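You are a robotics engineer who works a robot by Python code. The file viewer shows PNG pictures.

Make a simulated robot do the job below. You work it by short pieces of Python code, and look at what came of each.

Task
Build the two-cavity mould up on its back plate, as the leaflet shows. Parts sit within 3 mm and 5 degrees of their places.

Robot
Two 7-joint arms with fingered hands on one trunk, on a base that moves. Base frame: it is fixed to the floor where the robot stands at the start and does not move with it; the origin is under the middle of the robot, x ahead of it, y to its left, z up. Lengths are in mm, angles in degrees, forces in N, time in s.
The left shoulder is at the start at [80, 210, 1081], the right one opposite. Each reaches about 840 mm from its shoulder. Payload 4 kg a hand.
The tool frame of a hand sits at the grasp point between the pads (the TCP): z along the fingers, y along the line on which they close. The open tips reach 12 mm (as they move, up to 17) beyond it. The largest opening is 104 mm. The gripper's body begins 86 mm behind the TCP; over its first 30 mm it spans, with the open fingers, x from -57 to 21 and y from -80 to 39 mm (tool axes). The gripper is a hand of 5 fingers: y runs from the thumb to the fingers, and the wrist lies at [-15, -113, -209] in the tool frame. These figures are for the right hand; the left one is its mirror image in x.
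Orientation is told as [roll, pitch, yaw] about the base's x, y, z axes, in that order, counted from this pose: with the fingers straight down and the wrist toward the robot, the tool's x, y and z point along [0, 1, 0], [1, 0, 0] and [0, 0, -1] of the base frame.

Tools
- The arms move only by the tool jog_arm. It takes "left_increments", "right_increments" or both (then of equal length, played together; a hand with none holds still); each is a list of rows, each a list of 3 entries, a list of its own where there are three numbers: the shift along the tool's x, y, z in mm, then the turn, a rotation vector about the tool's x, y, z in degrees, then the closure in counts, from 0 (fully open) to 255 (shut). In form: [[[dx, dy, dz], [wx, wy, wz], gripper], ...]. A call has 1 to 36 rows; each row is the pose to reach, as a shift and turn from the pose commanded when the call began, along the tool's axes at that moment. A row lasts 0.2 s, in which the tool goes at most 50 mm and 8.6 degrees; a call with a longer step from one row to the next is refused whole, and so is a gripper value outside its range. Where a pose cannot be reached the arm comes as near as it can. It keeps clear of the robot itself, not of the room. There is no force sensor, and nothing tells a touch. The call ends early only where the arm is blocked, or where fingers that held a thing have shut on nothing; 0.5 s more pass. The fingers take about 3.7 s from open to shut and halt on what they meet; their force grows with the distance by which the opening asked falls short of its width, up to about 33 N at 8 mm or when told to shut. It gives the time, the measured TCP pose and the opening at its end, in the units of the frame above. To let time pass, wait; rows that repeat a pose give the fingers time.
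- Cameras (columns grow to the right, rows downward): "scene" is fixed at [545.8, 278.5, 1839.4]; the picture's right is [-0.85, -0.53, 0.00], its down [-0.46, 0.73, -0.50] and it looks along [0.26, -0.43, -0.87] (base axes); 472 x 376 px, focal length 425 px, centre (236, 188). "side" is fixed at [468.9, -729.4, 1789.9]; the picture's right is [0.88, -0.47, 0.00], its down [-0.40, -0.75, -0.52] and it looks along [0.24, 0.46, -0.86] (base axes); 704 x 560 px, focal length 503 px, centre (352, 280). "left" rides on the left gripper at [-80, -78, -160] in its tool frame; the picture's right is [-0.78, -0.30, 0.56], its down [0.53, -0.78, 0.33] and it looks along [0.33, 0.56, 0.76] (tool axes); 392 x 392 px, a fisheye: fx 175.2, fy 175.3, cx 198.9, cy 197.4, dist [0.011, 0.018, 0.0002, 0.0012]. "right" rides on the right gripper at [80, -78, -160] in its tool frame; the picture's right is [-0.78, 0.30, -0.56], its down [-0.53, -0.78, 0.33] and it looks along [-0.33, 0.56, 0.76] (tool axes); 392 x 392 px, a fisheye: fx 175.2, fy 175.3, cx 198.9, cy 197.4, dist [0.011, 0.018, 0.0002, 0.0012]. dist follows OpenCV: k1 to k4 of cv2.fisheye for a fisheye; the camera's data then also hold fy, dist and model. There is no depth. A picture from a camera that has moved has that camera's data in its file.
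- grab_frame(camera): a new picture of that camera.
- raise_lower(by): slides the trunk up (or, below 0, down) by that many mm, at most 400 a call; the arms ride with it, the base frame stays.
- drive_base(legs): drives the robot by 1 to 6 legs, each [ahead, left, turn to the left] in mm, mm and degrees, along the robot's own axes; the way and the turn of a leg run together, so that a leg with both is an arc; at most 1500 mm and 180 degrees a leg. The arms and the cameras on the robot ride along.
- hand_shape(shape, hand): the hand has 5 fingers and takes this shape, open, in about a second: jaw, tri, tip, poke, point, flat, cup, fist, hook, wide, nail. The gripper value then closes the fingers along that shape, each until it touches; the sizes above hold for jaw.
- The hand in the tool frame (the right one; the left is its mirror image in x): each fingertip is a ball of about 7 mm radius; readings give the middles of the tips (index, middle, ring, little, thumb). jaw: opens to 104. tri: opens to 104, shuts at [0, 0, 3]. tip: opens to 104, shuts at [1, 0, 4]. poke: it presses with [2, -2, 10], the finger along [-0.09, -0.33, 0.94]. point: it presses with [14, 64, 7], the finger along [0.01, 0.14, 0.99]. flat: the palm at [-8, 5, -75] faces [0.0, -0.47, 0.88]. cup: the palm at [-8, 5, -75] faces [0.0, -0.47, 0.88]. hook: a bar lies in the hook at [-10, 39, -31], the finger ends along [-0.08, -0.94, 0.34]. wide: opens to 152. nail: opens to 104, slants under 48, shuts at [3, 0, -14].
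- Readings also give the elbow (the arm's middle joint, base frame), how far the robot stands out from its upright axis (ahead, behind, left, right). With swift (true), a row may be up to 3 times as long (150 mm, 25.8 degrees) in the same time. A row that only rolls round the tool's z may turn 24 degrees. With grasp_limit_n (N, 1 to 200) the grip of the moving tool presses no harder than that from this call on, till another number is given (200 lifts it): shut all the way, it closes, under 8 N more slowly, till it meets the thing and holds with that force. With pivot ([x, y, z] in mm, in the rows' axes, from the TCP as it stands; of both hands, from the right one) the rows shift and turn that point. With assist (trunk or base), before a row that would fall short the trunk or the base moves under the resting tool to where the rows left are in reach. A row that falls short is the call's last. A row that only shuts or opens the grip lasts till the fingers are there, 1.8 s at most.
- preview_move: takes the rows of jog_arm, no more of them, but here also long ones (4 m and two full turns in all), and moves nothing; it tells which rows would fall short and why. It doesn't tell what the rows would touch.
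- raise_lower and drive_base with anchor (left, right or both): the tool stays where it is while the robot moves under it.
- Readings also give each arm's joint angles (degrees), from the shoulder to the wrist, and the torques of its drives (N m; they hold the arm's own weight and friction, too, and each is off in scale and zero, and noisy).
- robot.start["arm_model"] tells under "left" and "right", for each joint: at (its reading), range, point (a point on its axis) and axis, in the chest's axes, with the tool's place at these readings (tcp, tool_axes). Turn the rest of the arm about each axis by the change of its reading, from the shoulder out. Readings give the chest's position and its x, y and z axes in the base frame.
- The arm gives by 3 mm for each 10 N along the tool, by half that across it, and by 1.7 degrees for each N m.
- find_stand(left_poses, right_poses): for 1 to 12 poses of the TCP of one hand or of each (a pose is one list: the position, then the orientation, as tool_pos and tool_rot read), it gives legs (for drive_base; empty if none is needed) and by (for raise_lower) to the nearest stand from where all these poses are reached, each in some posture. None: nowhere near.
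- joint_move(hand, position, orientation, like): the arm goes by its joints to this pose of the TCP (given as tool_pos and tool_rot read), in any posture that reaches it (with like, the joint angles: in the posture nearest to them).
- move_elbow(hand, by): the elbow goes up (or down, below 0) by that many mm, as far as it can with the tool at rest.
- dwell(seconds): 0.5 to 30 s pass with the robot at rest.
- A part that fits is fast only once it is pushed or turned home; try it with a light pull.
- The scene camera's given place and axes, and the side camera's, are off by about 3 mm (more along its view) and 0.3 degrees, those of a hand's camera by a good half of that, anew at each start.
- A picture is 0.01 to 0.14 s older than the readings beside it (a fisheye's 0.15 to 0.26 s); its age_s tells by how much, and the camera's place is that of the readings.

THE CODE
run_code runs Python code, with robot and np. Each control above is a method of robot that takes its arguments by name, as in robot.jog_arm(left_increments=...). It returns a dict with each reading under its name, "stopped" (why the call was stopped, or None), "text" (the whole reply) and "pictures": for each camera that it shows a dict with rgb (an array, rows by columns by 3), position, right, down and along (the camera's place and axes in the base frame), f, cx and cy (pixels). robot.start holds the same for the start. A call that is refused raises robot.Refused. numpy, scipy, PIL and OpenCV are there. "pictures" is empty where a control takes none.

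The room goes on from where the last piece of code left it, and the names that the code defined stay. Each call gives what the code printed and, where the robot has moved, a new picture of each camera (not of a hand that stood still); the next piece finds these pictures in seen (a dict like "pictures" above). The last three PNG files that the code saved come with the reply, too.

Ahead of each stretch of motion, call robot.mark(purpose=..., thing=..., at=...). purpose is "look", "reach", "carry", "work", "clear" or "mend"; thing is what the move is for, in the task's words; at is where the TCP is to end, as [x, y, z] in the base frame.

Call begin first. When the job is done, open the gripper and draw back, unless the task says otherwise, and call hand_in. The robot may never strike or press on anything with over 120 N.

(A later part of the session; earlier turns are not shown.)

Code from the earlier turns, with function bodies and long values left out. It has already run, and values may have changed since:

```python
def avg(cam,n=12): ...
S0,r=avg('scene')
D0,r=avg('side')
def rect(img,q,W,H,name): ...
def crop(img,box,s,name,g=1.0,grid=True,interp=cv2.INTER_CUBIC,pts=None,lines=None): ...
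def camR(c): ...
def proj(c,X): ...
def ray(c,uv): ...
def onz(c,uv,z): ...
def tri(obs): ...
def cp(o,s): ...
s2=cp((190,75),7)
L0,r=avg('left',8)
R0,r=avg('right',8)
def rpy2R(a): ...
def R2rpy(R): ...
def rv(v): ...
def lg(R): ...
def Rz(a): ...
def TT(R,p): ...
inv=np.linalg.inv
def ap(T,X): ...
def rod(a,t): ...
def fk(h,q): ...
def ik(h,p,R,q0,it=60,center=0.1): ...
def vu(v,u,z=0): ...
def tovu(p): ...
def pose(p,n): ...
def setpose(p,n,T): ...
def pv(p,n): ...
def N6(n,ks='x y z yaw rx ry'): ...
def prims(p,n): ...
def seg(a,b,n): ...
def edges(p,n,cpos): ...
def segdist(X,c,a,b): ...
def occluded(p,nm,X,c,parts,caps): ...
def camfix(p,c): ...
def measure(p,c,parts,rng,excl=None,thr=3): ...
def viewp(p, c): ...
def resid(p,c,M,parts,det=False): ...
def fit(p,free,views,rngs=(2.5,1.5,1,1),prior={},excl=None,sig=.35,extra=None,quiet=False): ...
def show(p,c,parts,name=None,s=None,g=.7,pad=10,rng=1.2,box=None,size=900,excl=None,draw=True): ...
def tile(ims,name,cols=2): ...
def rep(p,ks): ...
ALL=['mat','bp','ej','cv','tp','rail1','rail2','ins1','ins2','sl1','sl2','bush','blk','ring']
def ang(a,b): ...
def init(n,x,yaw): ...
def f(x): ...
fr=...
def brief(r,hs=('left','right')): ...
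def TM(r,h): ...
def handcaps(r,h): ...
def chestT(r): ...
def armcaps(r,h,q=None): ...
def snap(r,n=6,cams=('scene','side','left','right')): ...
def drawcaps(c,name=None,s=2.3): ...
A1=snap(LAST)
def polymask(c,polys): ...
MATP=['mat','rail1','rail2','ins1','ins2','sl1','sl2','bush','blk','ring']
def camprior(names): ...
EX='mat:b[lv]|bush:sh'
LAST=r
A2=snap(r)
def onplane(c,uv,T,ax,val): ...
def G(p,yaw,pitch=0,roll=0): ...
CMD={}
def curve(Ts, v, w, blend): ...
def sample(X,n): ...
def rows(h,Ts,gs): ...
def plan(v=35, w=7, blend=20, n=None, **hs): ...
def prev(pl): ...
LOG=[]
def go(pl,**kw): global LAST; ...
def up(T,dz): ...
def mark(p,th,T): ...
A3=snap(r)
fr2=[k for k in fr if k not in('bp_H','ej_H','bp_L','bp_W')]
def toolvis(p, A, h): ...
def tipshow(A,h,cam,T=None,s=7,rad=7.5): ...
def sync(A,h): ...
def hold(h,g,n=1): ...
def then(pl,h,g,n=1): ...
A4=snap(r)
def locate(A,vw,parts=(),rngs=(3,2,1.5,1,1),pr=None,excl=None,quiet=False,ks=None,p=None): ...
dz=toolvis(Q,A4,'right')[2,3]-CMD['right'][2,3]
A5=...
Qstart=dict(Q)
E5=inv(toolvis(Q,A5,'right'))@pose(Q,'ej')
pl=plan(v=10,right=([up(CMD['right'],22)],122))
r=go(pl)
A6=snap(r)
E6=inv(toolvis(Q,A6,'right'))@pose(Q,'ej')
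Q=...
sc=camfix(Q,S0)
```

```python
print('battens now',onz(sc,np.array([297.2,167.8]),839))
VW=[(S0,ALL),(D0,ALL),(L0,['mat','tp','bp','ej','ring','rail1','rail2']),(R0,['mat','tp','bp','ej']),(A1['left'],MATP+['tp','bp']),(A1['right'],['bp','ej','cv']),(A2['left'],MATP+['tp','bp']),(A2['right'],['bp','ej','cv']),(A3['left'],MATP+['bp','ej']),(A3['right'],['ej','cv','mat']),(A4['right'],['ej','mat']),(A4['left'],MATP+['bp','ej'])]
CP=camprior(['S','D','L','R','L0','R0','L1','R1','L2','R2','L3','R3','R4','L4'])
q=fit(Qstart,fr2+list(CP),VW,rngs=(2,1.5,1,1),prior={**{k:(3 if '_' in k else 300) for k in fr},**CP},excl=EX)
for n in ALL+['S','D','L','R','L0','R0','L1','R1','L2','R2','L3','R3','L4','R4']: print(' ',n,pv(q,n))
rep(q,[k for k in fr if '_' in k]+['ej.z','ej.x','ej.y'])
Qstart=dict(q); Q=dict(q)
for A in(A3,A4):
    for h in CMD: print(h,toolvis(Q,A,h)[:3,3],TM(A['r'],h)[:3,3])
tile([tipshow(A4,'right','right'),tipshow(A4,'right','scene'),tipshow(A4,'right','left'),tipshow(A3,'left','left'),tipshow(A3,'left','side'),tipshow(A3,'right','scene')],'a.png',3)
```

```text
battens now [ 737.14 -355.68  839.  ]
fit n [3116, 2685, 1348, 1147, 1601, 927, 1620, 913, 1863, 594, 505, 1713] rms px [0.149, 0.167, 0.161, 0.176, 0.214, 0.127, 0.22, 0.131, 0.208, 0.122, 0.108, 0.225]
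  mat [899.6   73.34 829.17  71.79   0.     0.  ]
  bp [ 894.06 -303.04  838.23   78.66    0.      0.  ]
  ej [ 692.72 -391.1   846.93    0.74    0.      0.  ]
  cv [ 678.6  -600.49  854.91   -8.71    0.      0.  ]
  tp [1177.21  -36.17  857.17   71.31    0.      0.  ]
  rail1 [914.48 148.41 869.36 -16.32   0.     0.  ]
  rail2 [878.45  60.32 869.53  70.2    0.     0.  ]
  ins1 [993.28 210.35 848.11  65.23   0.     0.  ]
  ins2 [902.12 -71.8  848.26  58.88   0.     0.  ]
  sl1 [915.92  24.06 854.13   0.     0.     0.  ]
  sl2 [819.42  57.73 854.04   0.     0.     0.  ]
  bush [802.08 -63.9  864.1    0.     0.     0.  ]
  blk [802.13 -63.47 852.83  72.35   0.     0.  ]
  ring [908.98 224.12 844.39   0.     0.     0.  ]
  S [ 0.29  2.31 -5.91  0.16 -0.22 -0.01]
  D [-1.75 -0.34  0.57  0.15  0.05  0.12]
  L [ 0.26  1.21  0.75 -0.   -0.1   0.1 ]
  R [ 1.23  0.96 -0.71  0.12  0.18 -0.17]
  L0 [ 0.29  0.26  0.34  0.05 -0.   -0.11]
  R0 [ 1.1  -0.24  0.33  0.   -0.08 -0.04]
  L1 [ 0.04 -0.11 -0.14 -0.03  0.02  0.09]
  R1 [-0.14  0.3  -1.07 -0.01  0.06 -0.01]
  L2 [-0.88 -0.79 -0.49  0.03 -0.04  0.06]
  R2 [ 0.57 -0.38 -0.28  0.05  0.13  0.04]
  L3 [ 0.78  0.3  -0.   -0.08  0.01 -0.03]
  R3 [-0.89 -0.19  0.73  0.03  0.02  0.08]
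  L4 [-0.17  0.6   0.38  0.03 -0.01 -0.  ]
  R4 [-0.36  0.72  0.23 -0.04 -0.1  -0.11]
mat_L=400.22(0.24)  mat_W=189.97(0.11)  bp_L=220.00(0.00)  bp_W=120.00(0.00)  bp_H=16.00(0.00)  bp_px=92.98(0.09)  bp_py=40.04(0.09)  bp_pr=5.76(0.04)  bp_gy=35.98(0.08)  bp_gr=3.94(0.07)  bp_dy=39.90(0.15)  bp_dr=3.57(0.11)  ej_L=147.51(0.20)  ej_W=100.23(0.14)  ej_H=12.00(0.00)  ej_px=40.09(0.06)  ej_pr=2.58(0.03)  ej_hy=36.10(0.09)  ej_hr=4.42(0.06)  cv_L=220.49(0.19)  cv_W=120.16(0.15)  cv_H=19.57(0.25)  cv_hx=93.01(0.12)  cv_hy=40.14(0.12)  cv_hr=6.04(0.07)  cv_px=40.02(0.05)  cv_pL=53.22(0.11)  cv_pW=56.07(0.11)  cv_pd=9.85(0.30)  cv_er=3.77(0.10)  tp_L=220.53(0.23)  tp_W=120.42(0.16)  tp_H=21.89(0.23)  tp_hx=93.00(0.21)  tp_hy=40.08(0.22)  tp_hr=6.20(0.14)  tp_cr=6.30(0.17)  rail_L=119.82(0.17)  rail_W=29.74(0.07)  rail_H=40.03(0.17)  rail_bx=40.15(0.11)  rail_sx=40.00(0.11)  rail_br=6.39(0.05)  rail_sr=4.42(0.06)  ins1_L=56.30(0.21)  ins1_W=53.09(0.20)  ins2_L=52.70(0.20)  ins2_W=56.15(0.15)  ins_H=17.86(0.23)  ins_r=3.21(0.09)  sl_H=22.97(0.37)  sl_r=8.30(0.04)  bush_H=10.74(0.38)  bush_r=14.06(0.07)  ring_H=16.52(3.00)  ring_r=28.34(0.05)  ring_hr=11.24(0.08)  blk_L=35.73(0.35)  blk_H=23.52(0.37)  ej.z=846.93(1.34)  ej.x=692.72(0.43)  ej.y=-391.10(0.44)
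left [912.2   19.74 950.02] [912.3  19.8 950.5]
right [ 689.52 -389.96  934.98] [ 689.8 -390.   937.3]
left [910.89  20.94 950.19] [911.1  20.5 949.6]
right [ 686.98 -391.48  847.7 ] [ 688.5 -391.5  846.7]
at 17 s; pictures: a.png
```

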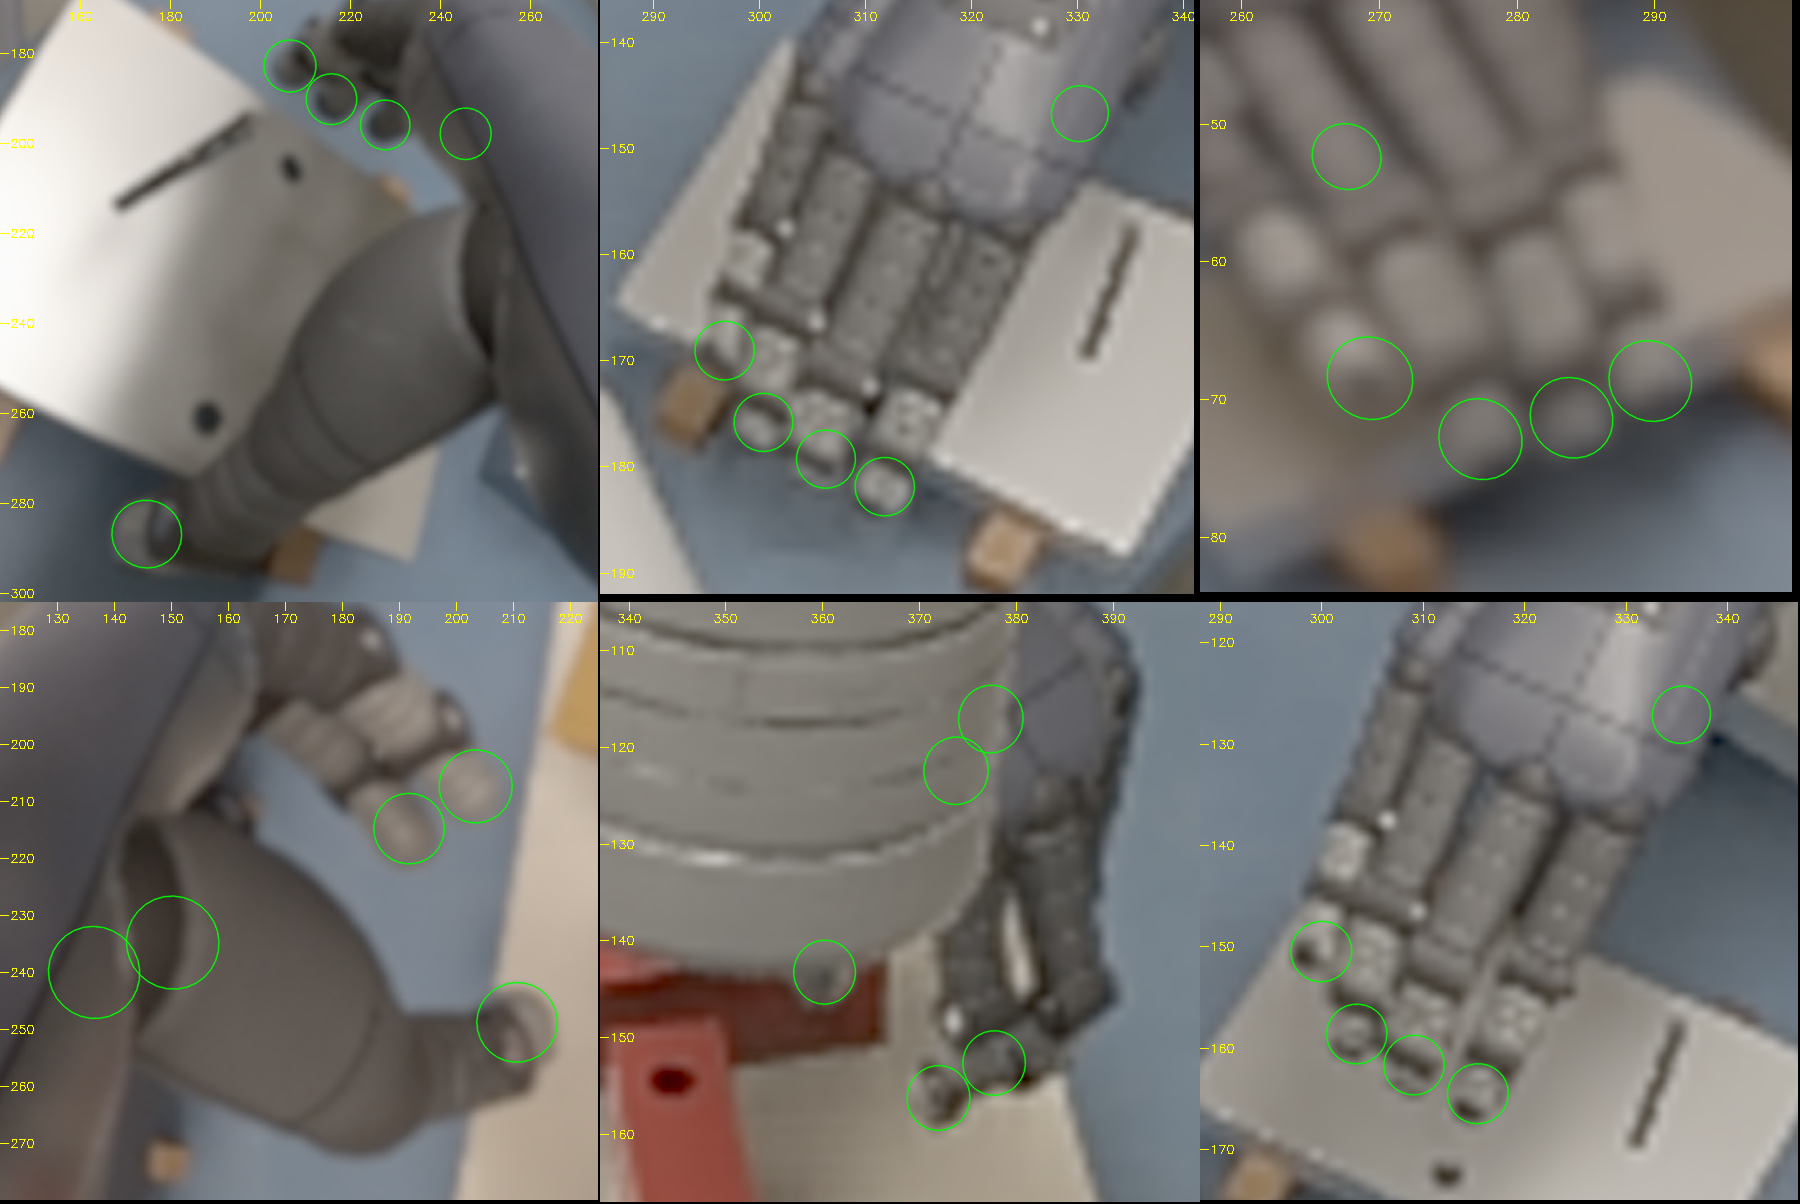

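```python
Q.update(bp_px=93,bp_py=40,bp_gy=36,bp_dy=40,ej_px=40,ej_hy=36,cv_hx=93,cv_hy=40,cv_px=40,tp_hx=93,tp_hy=40,cv_H=20,tp_H=22,rail_H=40,rail_bx=40,rail_sx=40,cv_pd=10)
setpose(Q,'ej',TT(Rz(3.1),[692,-416.3,846.9]))
Q=locate(A6,{'right':['ej','mat','cv'],'scene':['ej'],'left':['ej','mat','bp','rail2']},['ej'],ks='x y yaw')
sync(A6,'right');sync(A6,'left')
Tej=G([Q['ej.x'],Q['ej.y'],840.5],Q['ej.yaw']+90)@TT(np.eye(3),[2.5,2,0])
mark('mend','ejector plate',Tej)
T1=Tej.copy();T1[2,3]=866
p1=plan(v=6,n=7,right=([T1],55)); c0=CMD['right']; CMD['right']=T1; p2=plan(v=10,right=([Tej],55)); CMD['right']=c0
def cat(*pls): return {h:(sum([p[h][0] for p in pls],[]),sum([p[h][1] for p in pls],[])) for h in pls[0]}
r=go(cat(p1,p2)); A7=snap(r)
Q=locate(A7,{'right':['ej','mat'],'scene':['ej'],'left':['ej','mat','bp','rail2']},['ej'],ks='x y yaw')
print(inv(toolvis(Q,A7,'right'))@pose(Q,'ej'))
```

```text
fit n [637, 142, 1075] rms px [0.108, 0.125, 0.221]
  ej [ 692.08 -416.39  846.9     3.16    0.      0.  ] sd [0.12 0.13 0.   0.12 0.   0.  ]
  R6 [ 0.81  1.05  0.85  0.08  0.04 -0.  ] sd [0.21 0.19 0.09 0.04 0.03 0.03]
  L6 [-0.31  0.02  1.06  0.07 -0.04 -0.01] sd [0.21 0.14 0.09 0.02 0.02 0.04]
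  tool right [ 688.73 -392.39  865.22] [-0.08 -0.05 90.62] vis-cmd [ 2.15 -1.52 -5.14] [ 0.05 -0.07 -0.1 ]
  tool left [910.95  20.44 950.09] [  0.18  -0.2  -75.01] vis-cmd [-2.17  1.72 -0.7 ] [-0.15 -0.23 -0.01]
t 20.4 stopped None base [436.5, -133.7, -11.1] chest [439.3, -134.9, 1240.5]
right [689.7, -415.6, 843.1] [-0.2, 0.0, 92.8] w 116.1 wide 
  tips [[5.0, 63.4, 0.8], [-10.6, 66.1, -0.8], [-29.0, 67.2, -4.4], [-44.3, 64.5, -24.4], [-0.7, -66.7, -2.8]] 
  q [92.0, 42.4, -98.9, 102.2, 78.9, -92.9, -89.2] tau [-1.58, 5.42, 3.43, 3.99, 0.89, 0.02, -0.25] elbow [407.8, -548.8, 1021.0]
   right meas-cmd [ 0.23 -1.07  2.6 ] [ 0.01 -0.2  -0.36]
!! ["right joints allow a turn about the tool's z of: [60.0, -180.0]"]
fit n [498, 148, 1082] rms px [0.123, 0.119, 0.226]
  ej [ 692.13 -416.49  846.9     3.14    0.      0.  ] sd [0.13 0.17 0.   0.13 0.   0.  ]
  R7 [-0.2  -0.91  0.55 -0.02 -0.03 -0.02] sd [0.19 0.22 0.4  0.05 0.04 0.04]
  L7 [ 0.08  0.63  0.22  0.04 -0.   -0.04] sd [0.21 0.14 0.09 0.02 0.02 0.04]
  tool right [ 688.47 -415.63  842.12] [-0.15  0.12 92.9 ] vis-cmd [-1.   -1.1   1.62] [-0.11 -0.15 -0.26]
  tool left [910.72  20.93 950.23] [  0.17  -0.23 -75.  ] vis-cmd [-0.23  0.49  0.14] [-0.18 -0.23  0.  ]
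[[-1.    0.   -0.   -3.63]
 [ 0.    1.   -0.   -1.05]
 [ 0.   -0.   -1.   -4.77]
 [ 0.    0.    0.    1.  ]]
at 20 s; pictures: scene, right, side
```

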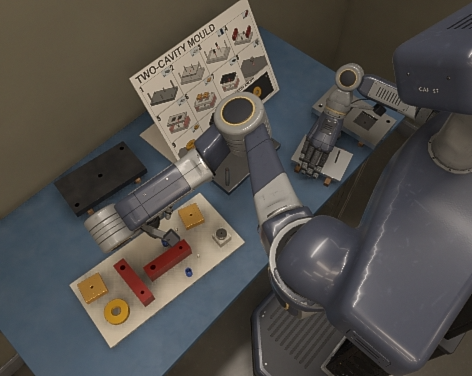

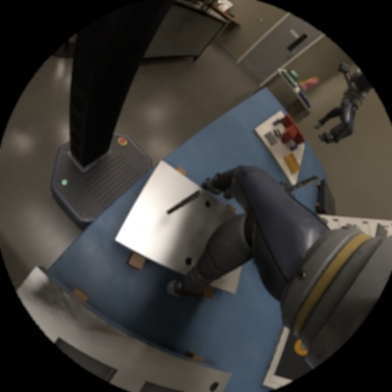

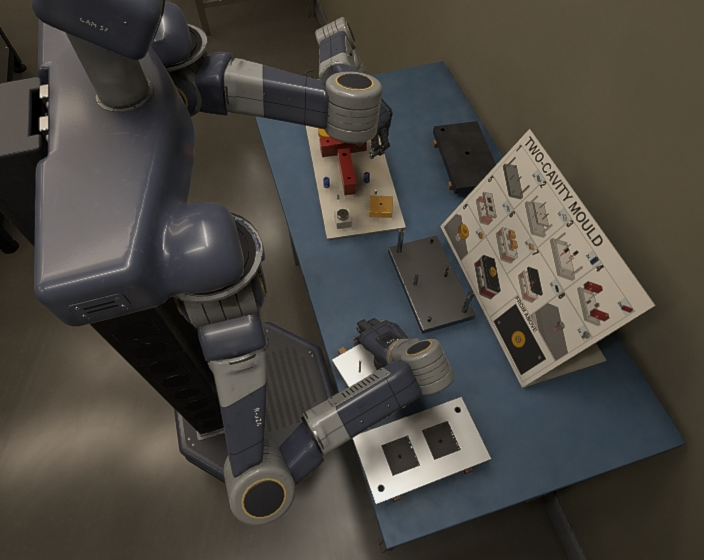

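```python
sync(A7,'right')
T=CMD['right'].copy(); T[:3,3]+=[0.8,0.8,-2.2]
r=go({'right':([T,T,T],[62,112,112])}); A8=snap(r)
Q=locate(A8,{'right':['ej','mat','cv'],'scene':['ej'],'left':['ej','mat','bp','rail2']},['ej'])
def inhand(A,h,n):
    E=inv(toolvis(Q,A,h))@pose(Q,n); print('in hand',n,E[:3,3],'tilt',np.degrees(E[:2,2]),'xdir',np.degrees(np.arctan2(E[1,0],E[0,0])).round(2)); return E
E8=inhand(A8,'right','ej')
tile([crop(A['right']['avg'],(140,160,260,310),6,None,.6) for A in(A7,A8)],'b.png')
```

```text
t 22.1 stopped None base [436.5, -133.7, -11.1] chest [439.1, -134.7, 1240.5]
right [691.7, -415.5, 841.1] [-0.3, 0.7, 92.9] w 92.6 wide 
  tips [[6.1, 53.3, 3.6], [-11.4, 54.2, 4.1], [-27.0, 53.9, 0.6], [-41.8, 44.7, -12.7], [0.2, -57.7, 2.5]] 
  q [91.6, 42.4, -99.0, 102.3, 78.1, -92.6, -88.9] tau [-1.04, 4.57, 2.29, 3.28, 0.95, 0.05, -0.21] elbow [410.3, -551.6, 1023.7]
   right meas-cmd [ 2.43 -0.67  1.18] [-0.68 -0.34 -0.25]
!! ["right joints allow a turn about the tool's z of: [60.0, -180.0]"]
fit n [677, 148, 1073] rms px [0.107, 0.111, 0.229]
  ej [ 692.02 -416.02  847.26    3.01   -0.21    0.25] sd [0.09 0.14 0.15 0.16 0.18 0.13]
  R8 [ 0.81 -0.4   1.07  0.08  0.22  0.02] sd [0.21 0.14 0.08 0.04 0.03 0.03]
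  L8 [-0.01  0.8   0.22  0.02  0.01 -0.01] sd [0.21 0.15 0.09 0.02 0.02 0.04]
  tool right [ 690.06 -414.23  840.06] [-0.24  0.7  93.02] vis-cmd [0.79 0.61 0.14] [-0.69 -0.28 -0.13]
  tool left [910.76  21.22 950.1 ] [  0.13  -0.24 -75.  ] vis-cmd [-0.19  0.77  0.  ] [-0.2  -0.19  0.  ]
in hand ej [-1.89 -1.98 -7.17] tilt [-0.5  -0.49] xdir -179.99
at 22 s; pictures: scene, right, side, b.png
```

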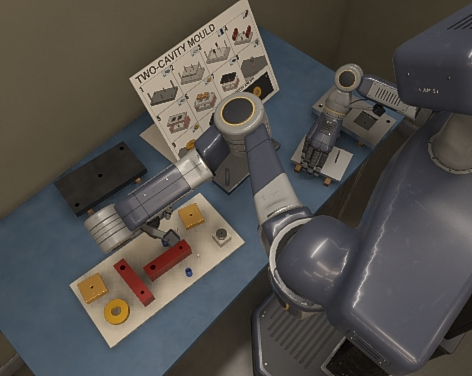

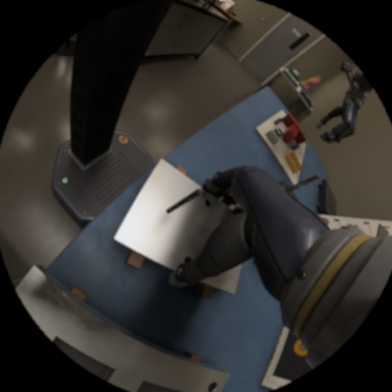

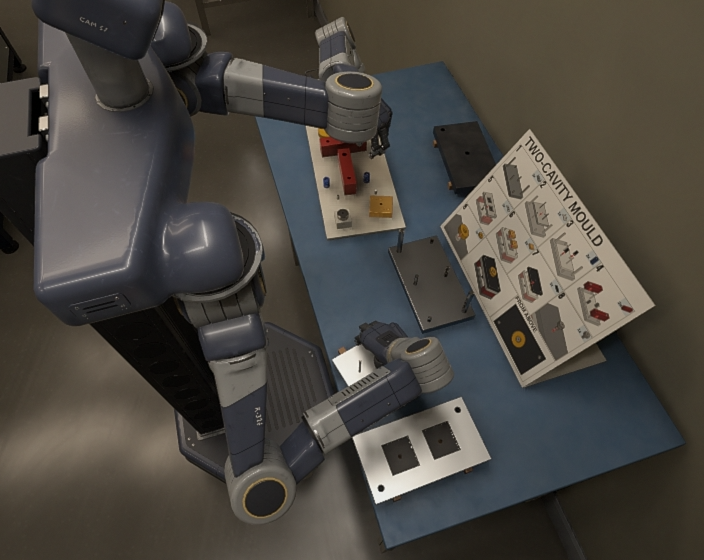

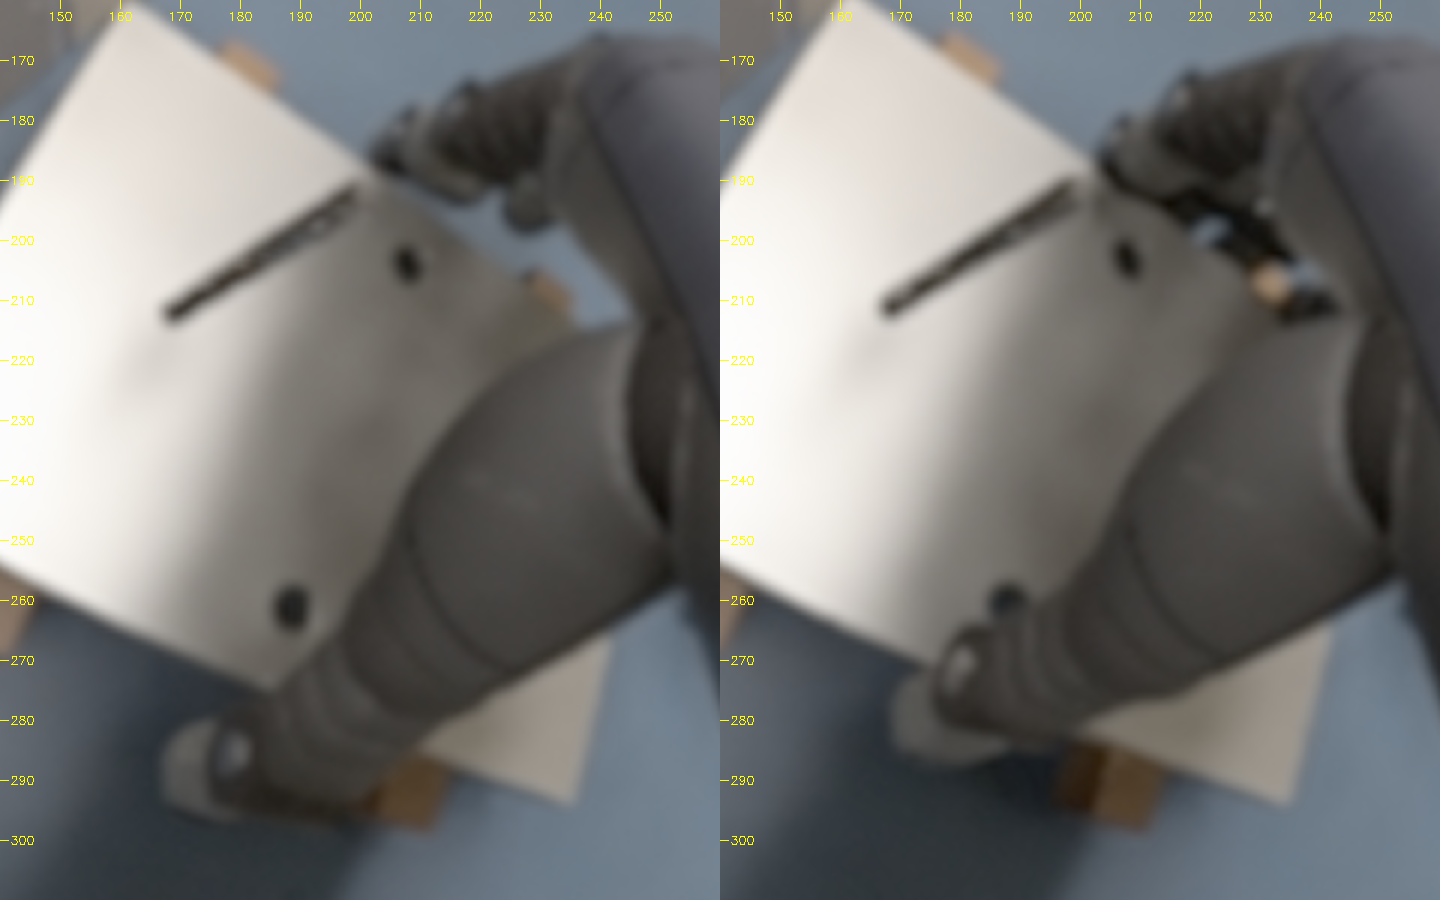

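```python
def tr(T,d): T=T.copy();T[:3,3]+=d;return T
mark('carry','ejector plate',G([894,-303,845],0))
r=go(plan(v=7,right=([tr(CMD['right'],[2,5,18])],112))); A9=snap(r)
setpose(Q,'ej',TM(r,'right')@E8)
Q=locate(A9,{'right':['ej','mat','cv'],'scene':['ej'],'left':['ej','mat','bp','rail2']},['ej'],rngs=(4,3,2,1,1))
E9=inhand(A9,'right','ej')
tile([show(Q,A9[c],['ej'],size=600) for c in('right','scene','left')],'a.png',3)
```

```text
t 23.7 stopped stopped in row 5 (right hand): the held thing left the tool; the commanded pose is now the measured one base [436.5, -133.7, -11.1] chest [439.3, -134.8, 1240.4]
right [693.0, -410.4, 858.0] [-0.2, 0.1, 92.9] w 97.7 wide 
  tips [[5.9, 47.8, 3.9], [-11.1, 47.0, 4.5], [-27.1, 47.0, -0.3], [-43.2, 48.5, -14.3], [-0.5, -57.6, 1.8]] 
  q [90.1, 43.0, -96.7, 104.4, 79.8, -94.2, -85.9] tau [-0.98, 4.78, 2.95, 3.62, 0.97, 0.15, -0.3] elbow [417.1, -555.0, 1023.5]
   right meas-cmd [ 1.73 -0.57  0.08] [-0.09 -0.21 -0.26]
!! ["right joints allow a turn about the tool's z of: [170.0, -180.0]", 'stopped in row 5 (right hand): the held thing left the tool; the commanded pose is now the measured one']
fit n [605, 150, 1018] rms px [0.13, 0.198, 0.244]
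  ej [ 690.54 -413.9   860.57    3.87    1.7     1.29] sd [0.15 0.36 0.34 0.42 0.26 0.27]
  R9 [ 0.06  0.34  1.35  0.08 -0.02 -0.03] sd [0.24 0.17 0.09 0.04 0.03 0.04]
  L9 [ 0.51  0.45  0.32  0.09 -0.02 -0.08] sd [0.23 0.16 0.09 0.02 0.02 0.04]
  tool right [ 691.61 -408.72  857.24] [-0.06  0.1  92.88] vis-cmd [ 0.35  1.12 -0.68] [-0.1  -0.06 -0.28]
  tool left [910.62  20.71 950.17] [  0.24  -0.22 -75.01] vis-cmd [-0.33  0.27  0.07] [-0.15 -0.29 -0.01]
in hand ej [ 1.33 -5.13 -3.32] tilt [-1.38 -1.78] xdir 178.98
at 24 s; pictures: scene, right, side, a.png
```

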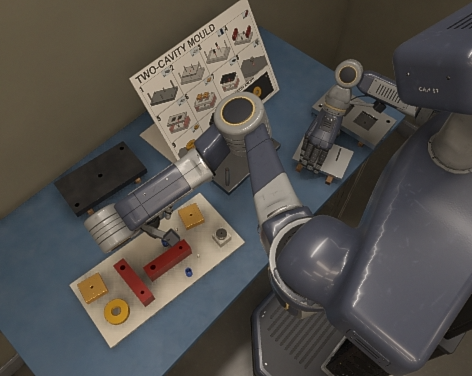

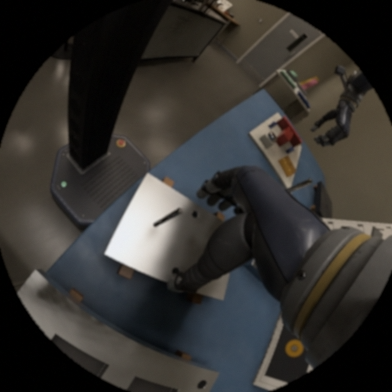

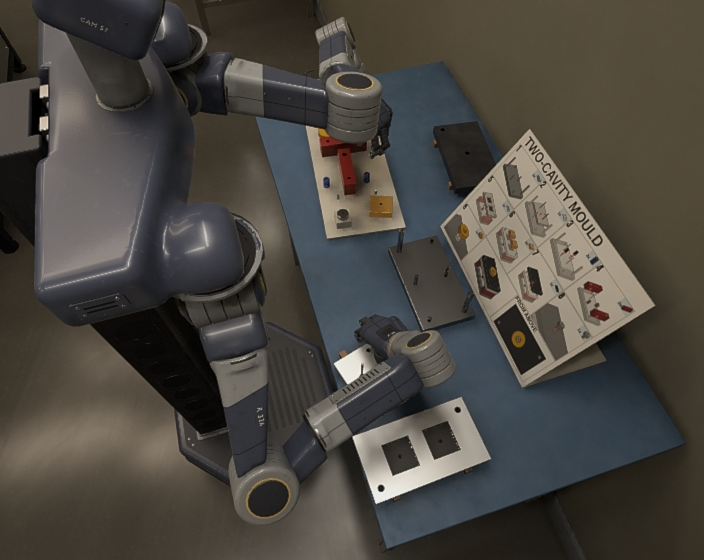

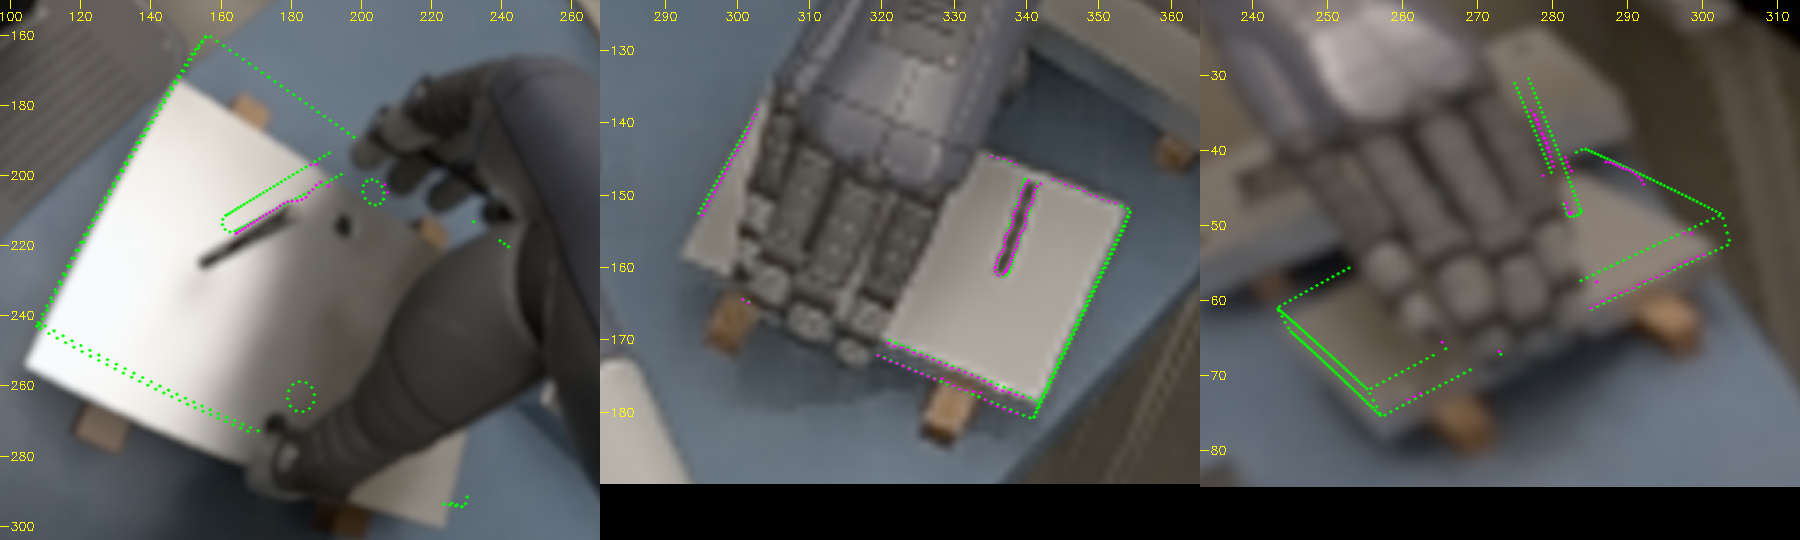

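```python
setpose(Q,'ej',TT(Rz(3.1),[692,-421,846.9]))
Q=locate(A9,{'right':['ej','mat','cv'],'scene':['ej'],'left':['ej','mat','bp','rail2']},['ej'],rngs=(4,3,2,1,1))
E9=inhand(A9,'right','ej')
tile([show(Q,A9[c],['ej'],size=600) for c in('right','scene','left')],'a.png',3)
tile([crop(A['right']['avg'],(140,160,260,310),5,None,.6) for A in(A5,A8,A9)],'b.png',3)
for r,_,g in LOG: print(r['time'],g,r['right_grip_width'],r['right_joint torques'])
def Jac(r,h):
    p,R,Ps,As=fk(h,r[h+'_joint angles']); return np.vstack([np.cross(As,(p-Ps)/1000).T,As.T])
print(Jac(LAST,'right'))
print(LAST['text'])
```

```text
fit n [696, 151, 1087] rms px [0.096, 0.126, 0.224]
  ej [ 692.3  -422.75  847.23    4.66   -0.07    0.23] sd [0.09 0.12 0.15 0.13 0.16 0.12]
  R9 [ 0.09  0.47  1.38  0.08 -0.01 -0.03] sd [0.22 0.16 0.08 0.04 0.03 0.04]
  L9 [ 0.07  0.72  0.26  0.04  0.01 -0.02] sd [0.22 0.15 0.09 0.02 0.02 0.04]
  tool right [ 691.69 -408.76  857.19] [-0.05  0.09 92.88] vis-cmd [ 0.42  1.07 -0.73] [-0.09 -0.06 -0.28]
  tool left [910.82  20.85 950.26] [  0.15  -0.23 -75.01] vis-cmd [-0.14  0.41  0.17] [-0.19 -0.21 -0.01]
in hand ej [  0.11 -13.99   9.99] tilt [-0.28 -0.01] xdir 178.22
12.8 {'left': 170, 'right': 52} 119.4 [-1.48, 5.49, 3.36, 3.16, 0.77, 0.34, -0.22]
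14.5 {'left': 170, 'right': 58} 117.9 [-1.0, 4.24, 2.71, 4.51, 0.83, 0.14, -0.2]
16.0 {'left': 170, 'right': 108} 90.6 [-0.72, 4.15, 2.63, 3.79, 0.86, 0.08, -0.26]
17.4 {'left': 170, 'right': 122} 65.8 [-0.89, 4.59, 2.97, 3.77, 0.95, 0.1, -0.31]
20.4 {'left': 170, 'right': 55} 116.1 [-1.58, 5.42, 3.43, 3.99, 0.89, 0.02, -0.25]
22.1 {'left': 170, 'right': 112} 92.6 [-1.04, 4.57, 2.29, 3.28, 0.95, 0.05, -0.21]
23.7 {'left': 170, 'right': 112} 97.7 [-0.98, 4.78, 2.95, 3.62, 0.97, 0.15, -0.3]
[[-0.01 -0.    0.25 -0.01 -0.06  0.22 -0.04]
 [-0.22 -0.38 -0.16  0.18  0.2   0.08  0.  ]
 [ 0.    0.01  0.15  0.2   0.11 -0.    0.01]
 [ 0.   -1.    0.    0.11  0.96  0.26 -0.14]
 [-0.    0.   -0.68 -0.73  0.25 -0.76  0.58]
 [-1.   -0.   -0.73  0.68  0.11 -0.59 -0.8 ]]
time: 23.7
left_tool_pos: [911.1, 20.4, 949.5]
left_tool_rot: [0.1, -0.2, -74.9]
left_grip_width: 33.3
left_shape: tri
left_fingertips: [[-9.0, 24.1, 4.0], [9.1, 24.7, 4.5], [24.6, -6.8, -55.0], [36.8, -8.0, -62.1], [0.2, -24.7, 3.7]]
left_joint angles: [-25.1, 86.9, 104.6, 99.4, -60.2, -104.7, -139.2]
left_joint torques: [0.43, 12.48, -4.25, 0.72, 0.56, -0.67, 0.01]
left_elbow: [788.1, -133.1, 1229.6]
right_tool_pos: [693.0, -410.4, 858.0]
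right_tool_rot: [-0.2, 0.1, 92.9]
right_grip_width: 97.7
right_shape: wide
right_fingertips: [[5.9, 47.8, 3.9], [-11.1, 47.0, 4.5], [-27.1, 47.0, -0.3], [-43.2, 48.5, -14.3], [-0.5, -57.6, 1.8]]
right_joint angles: [90.1, 43.0, -96.7, 104.4, 79.8, -94.2, -85.9]
right_joint torques: [-0.98, 4.78, 2.95, 3.62, 0.97, 0.15, -0.3]
right_elbow: [417.1, -555.0, 1023.5]
right joints allow a turn about the tool's z of: [170.0, -180.0]
trunk travel left (down, up): [-616.0, 224.0]
robot x, y, heading: [436.5, -133.7, -11.1]
stands out: [503.0, 270.0, 404.0, 489.0]
chest position: [439.3, -134.8, 1240.4]
chest axes: [[0.9817, -0.1906, -0.0021], [0.1907, 0.9817, 0.0007], [0.0019, -0.0011, 1.0]]
stopped in row 5 (right hand): the held thing left the tool; the commanded pose is now the measured one
at 24 s; pictures: a.png, b.png
```

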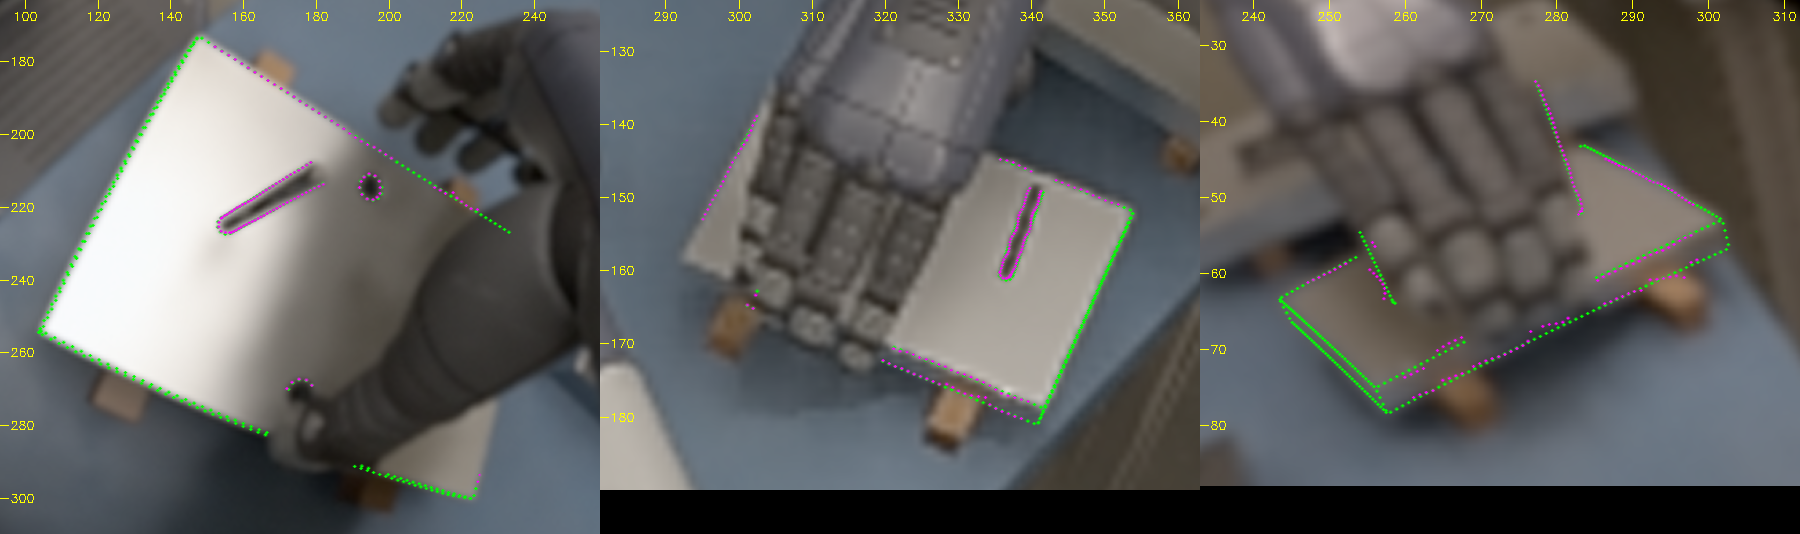

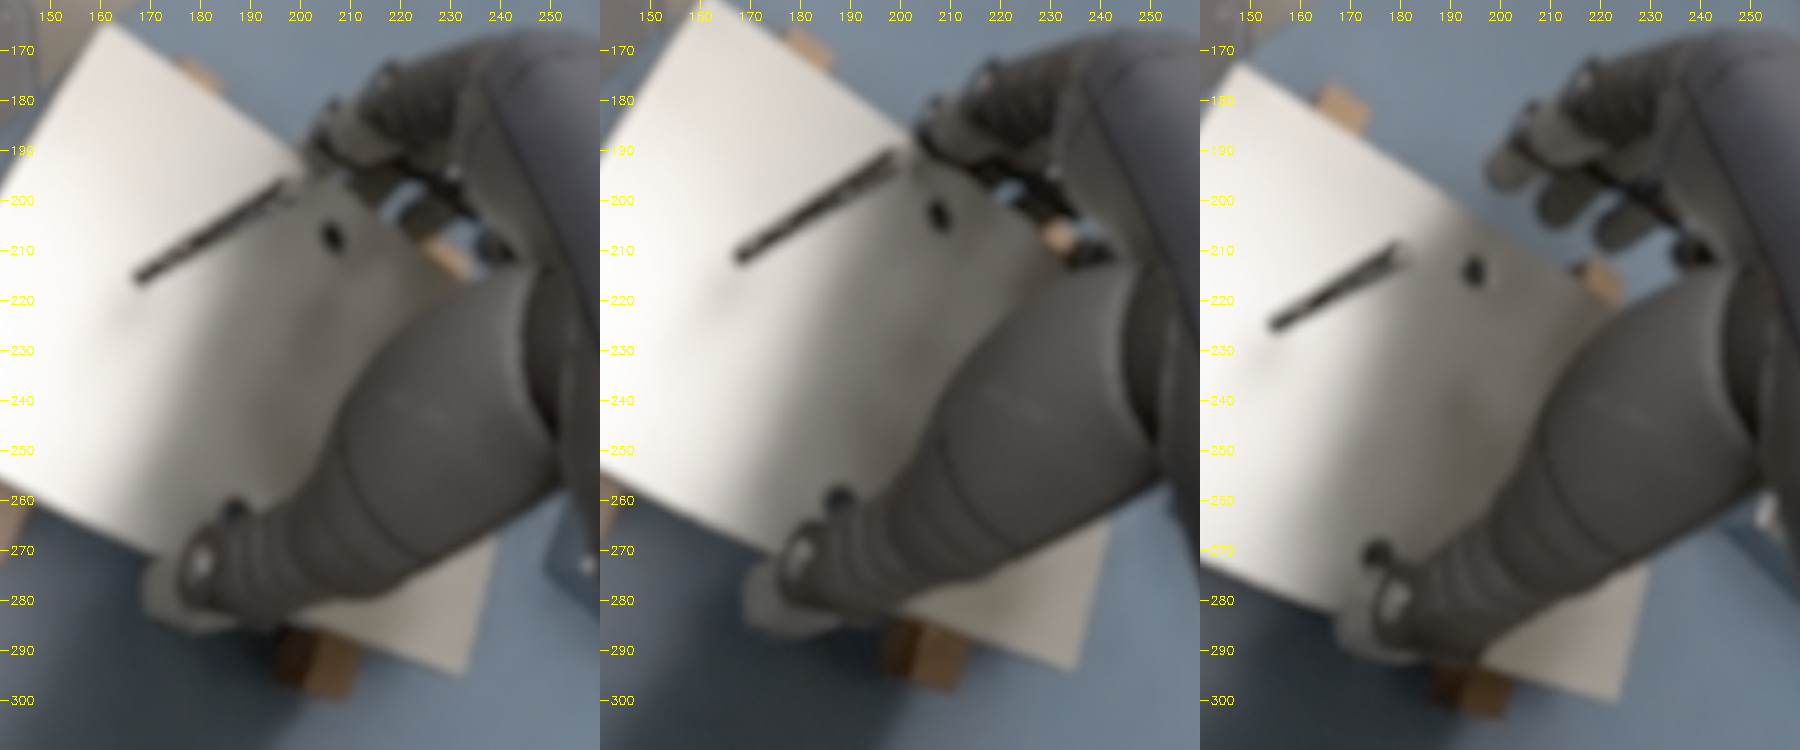

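```python
q=dict(Q); setpose(q,'ej',TT(Rz(.7),[692.5,-392.7,847]))
q=locate(A5,{'right':['ej','mat'],'scene':['ej'],'left':['ej','mat','bp','rail2']},['ej'],p=q); print(inv(toolvis(q,A5,'right'))@pose(q,'ej'))
ims=[]
for A in(A7,A5,A8,A9,A6): ims.append(crop(A['right']['avg'],(160,245,215,305),7,None,.45))
for A in(A7,A5,A8,A9,A6): ims.append(crop(A['right']['avg'],(190,162,245,222),7,None,.45))
tile(ims,'a.png',5)
ims=[]
for A in(A7,A8,A9): ims.append(crop(A['left']['avg'],(240,25,310,85),8,None,.55))
for A in(A7,A8,A9): ims.append(crop(A['scene']['avg'],(288,128,358,188),8,None,.55))
tile(ims,'b.png',3)
```

```text
fit n [483, 139, 1082] rms px [0.093, 0.136, 0.233]
  ej [ 692.45 -393.01  847.35    0.39   -0.01    0.14] sd [0.13 0.21 0.23 0.13 0.16 0.12]
  R5 [-0.33 -0.79 -1.    0.05 -0.05 -0.02] sd [0.28 0.33 0.42 0.05 0.05 0.04]
  L5 [ 0.06  0.51  0.22  0.04  0.01 -0.03] sd [0.22 0.15 0.09 0.02 0.02 0.04]
  tool right [ 686.6  -390.67  848.19] [ 0.03  0.31 90.68] vis-cmd [-4.67 19.16 -9.73] [-0.31  0.02 -2.47]
  tool left [910.77  21.07 950.18] [  0.16  -0.24 -75.01] vis-cmd [-0.18  0.62  0.09] [-0.19 -0.21 -0.01]
[[-1.   -0.01 -0.   -5.83]
 [-0.01  1.   -0.01 -2.41]
 [ 0.   -0.01 -1.    0.86]
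 [ 0.    0.    0.    1.  ]]
at 24 s; pictures: a.png, b.png
```

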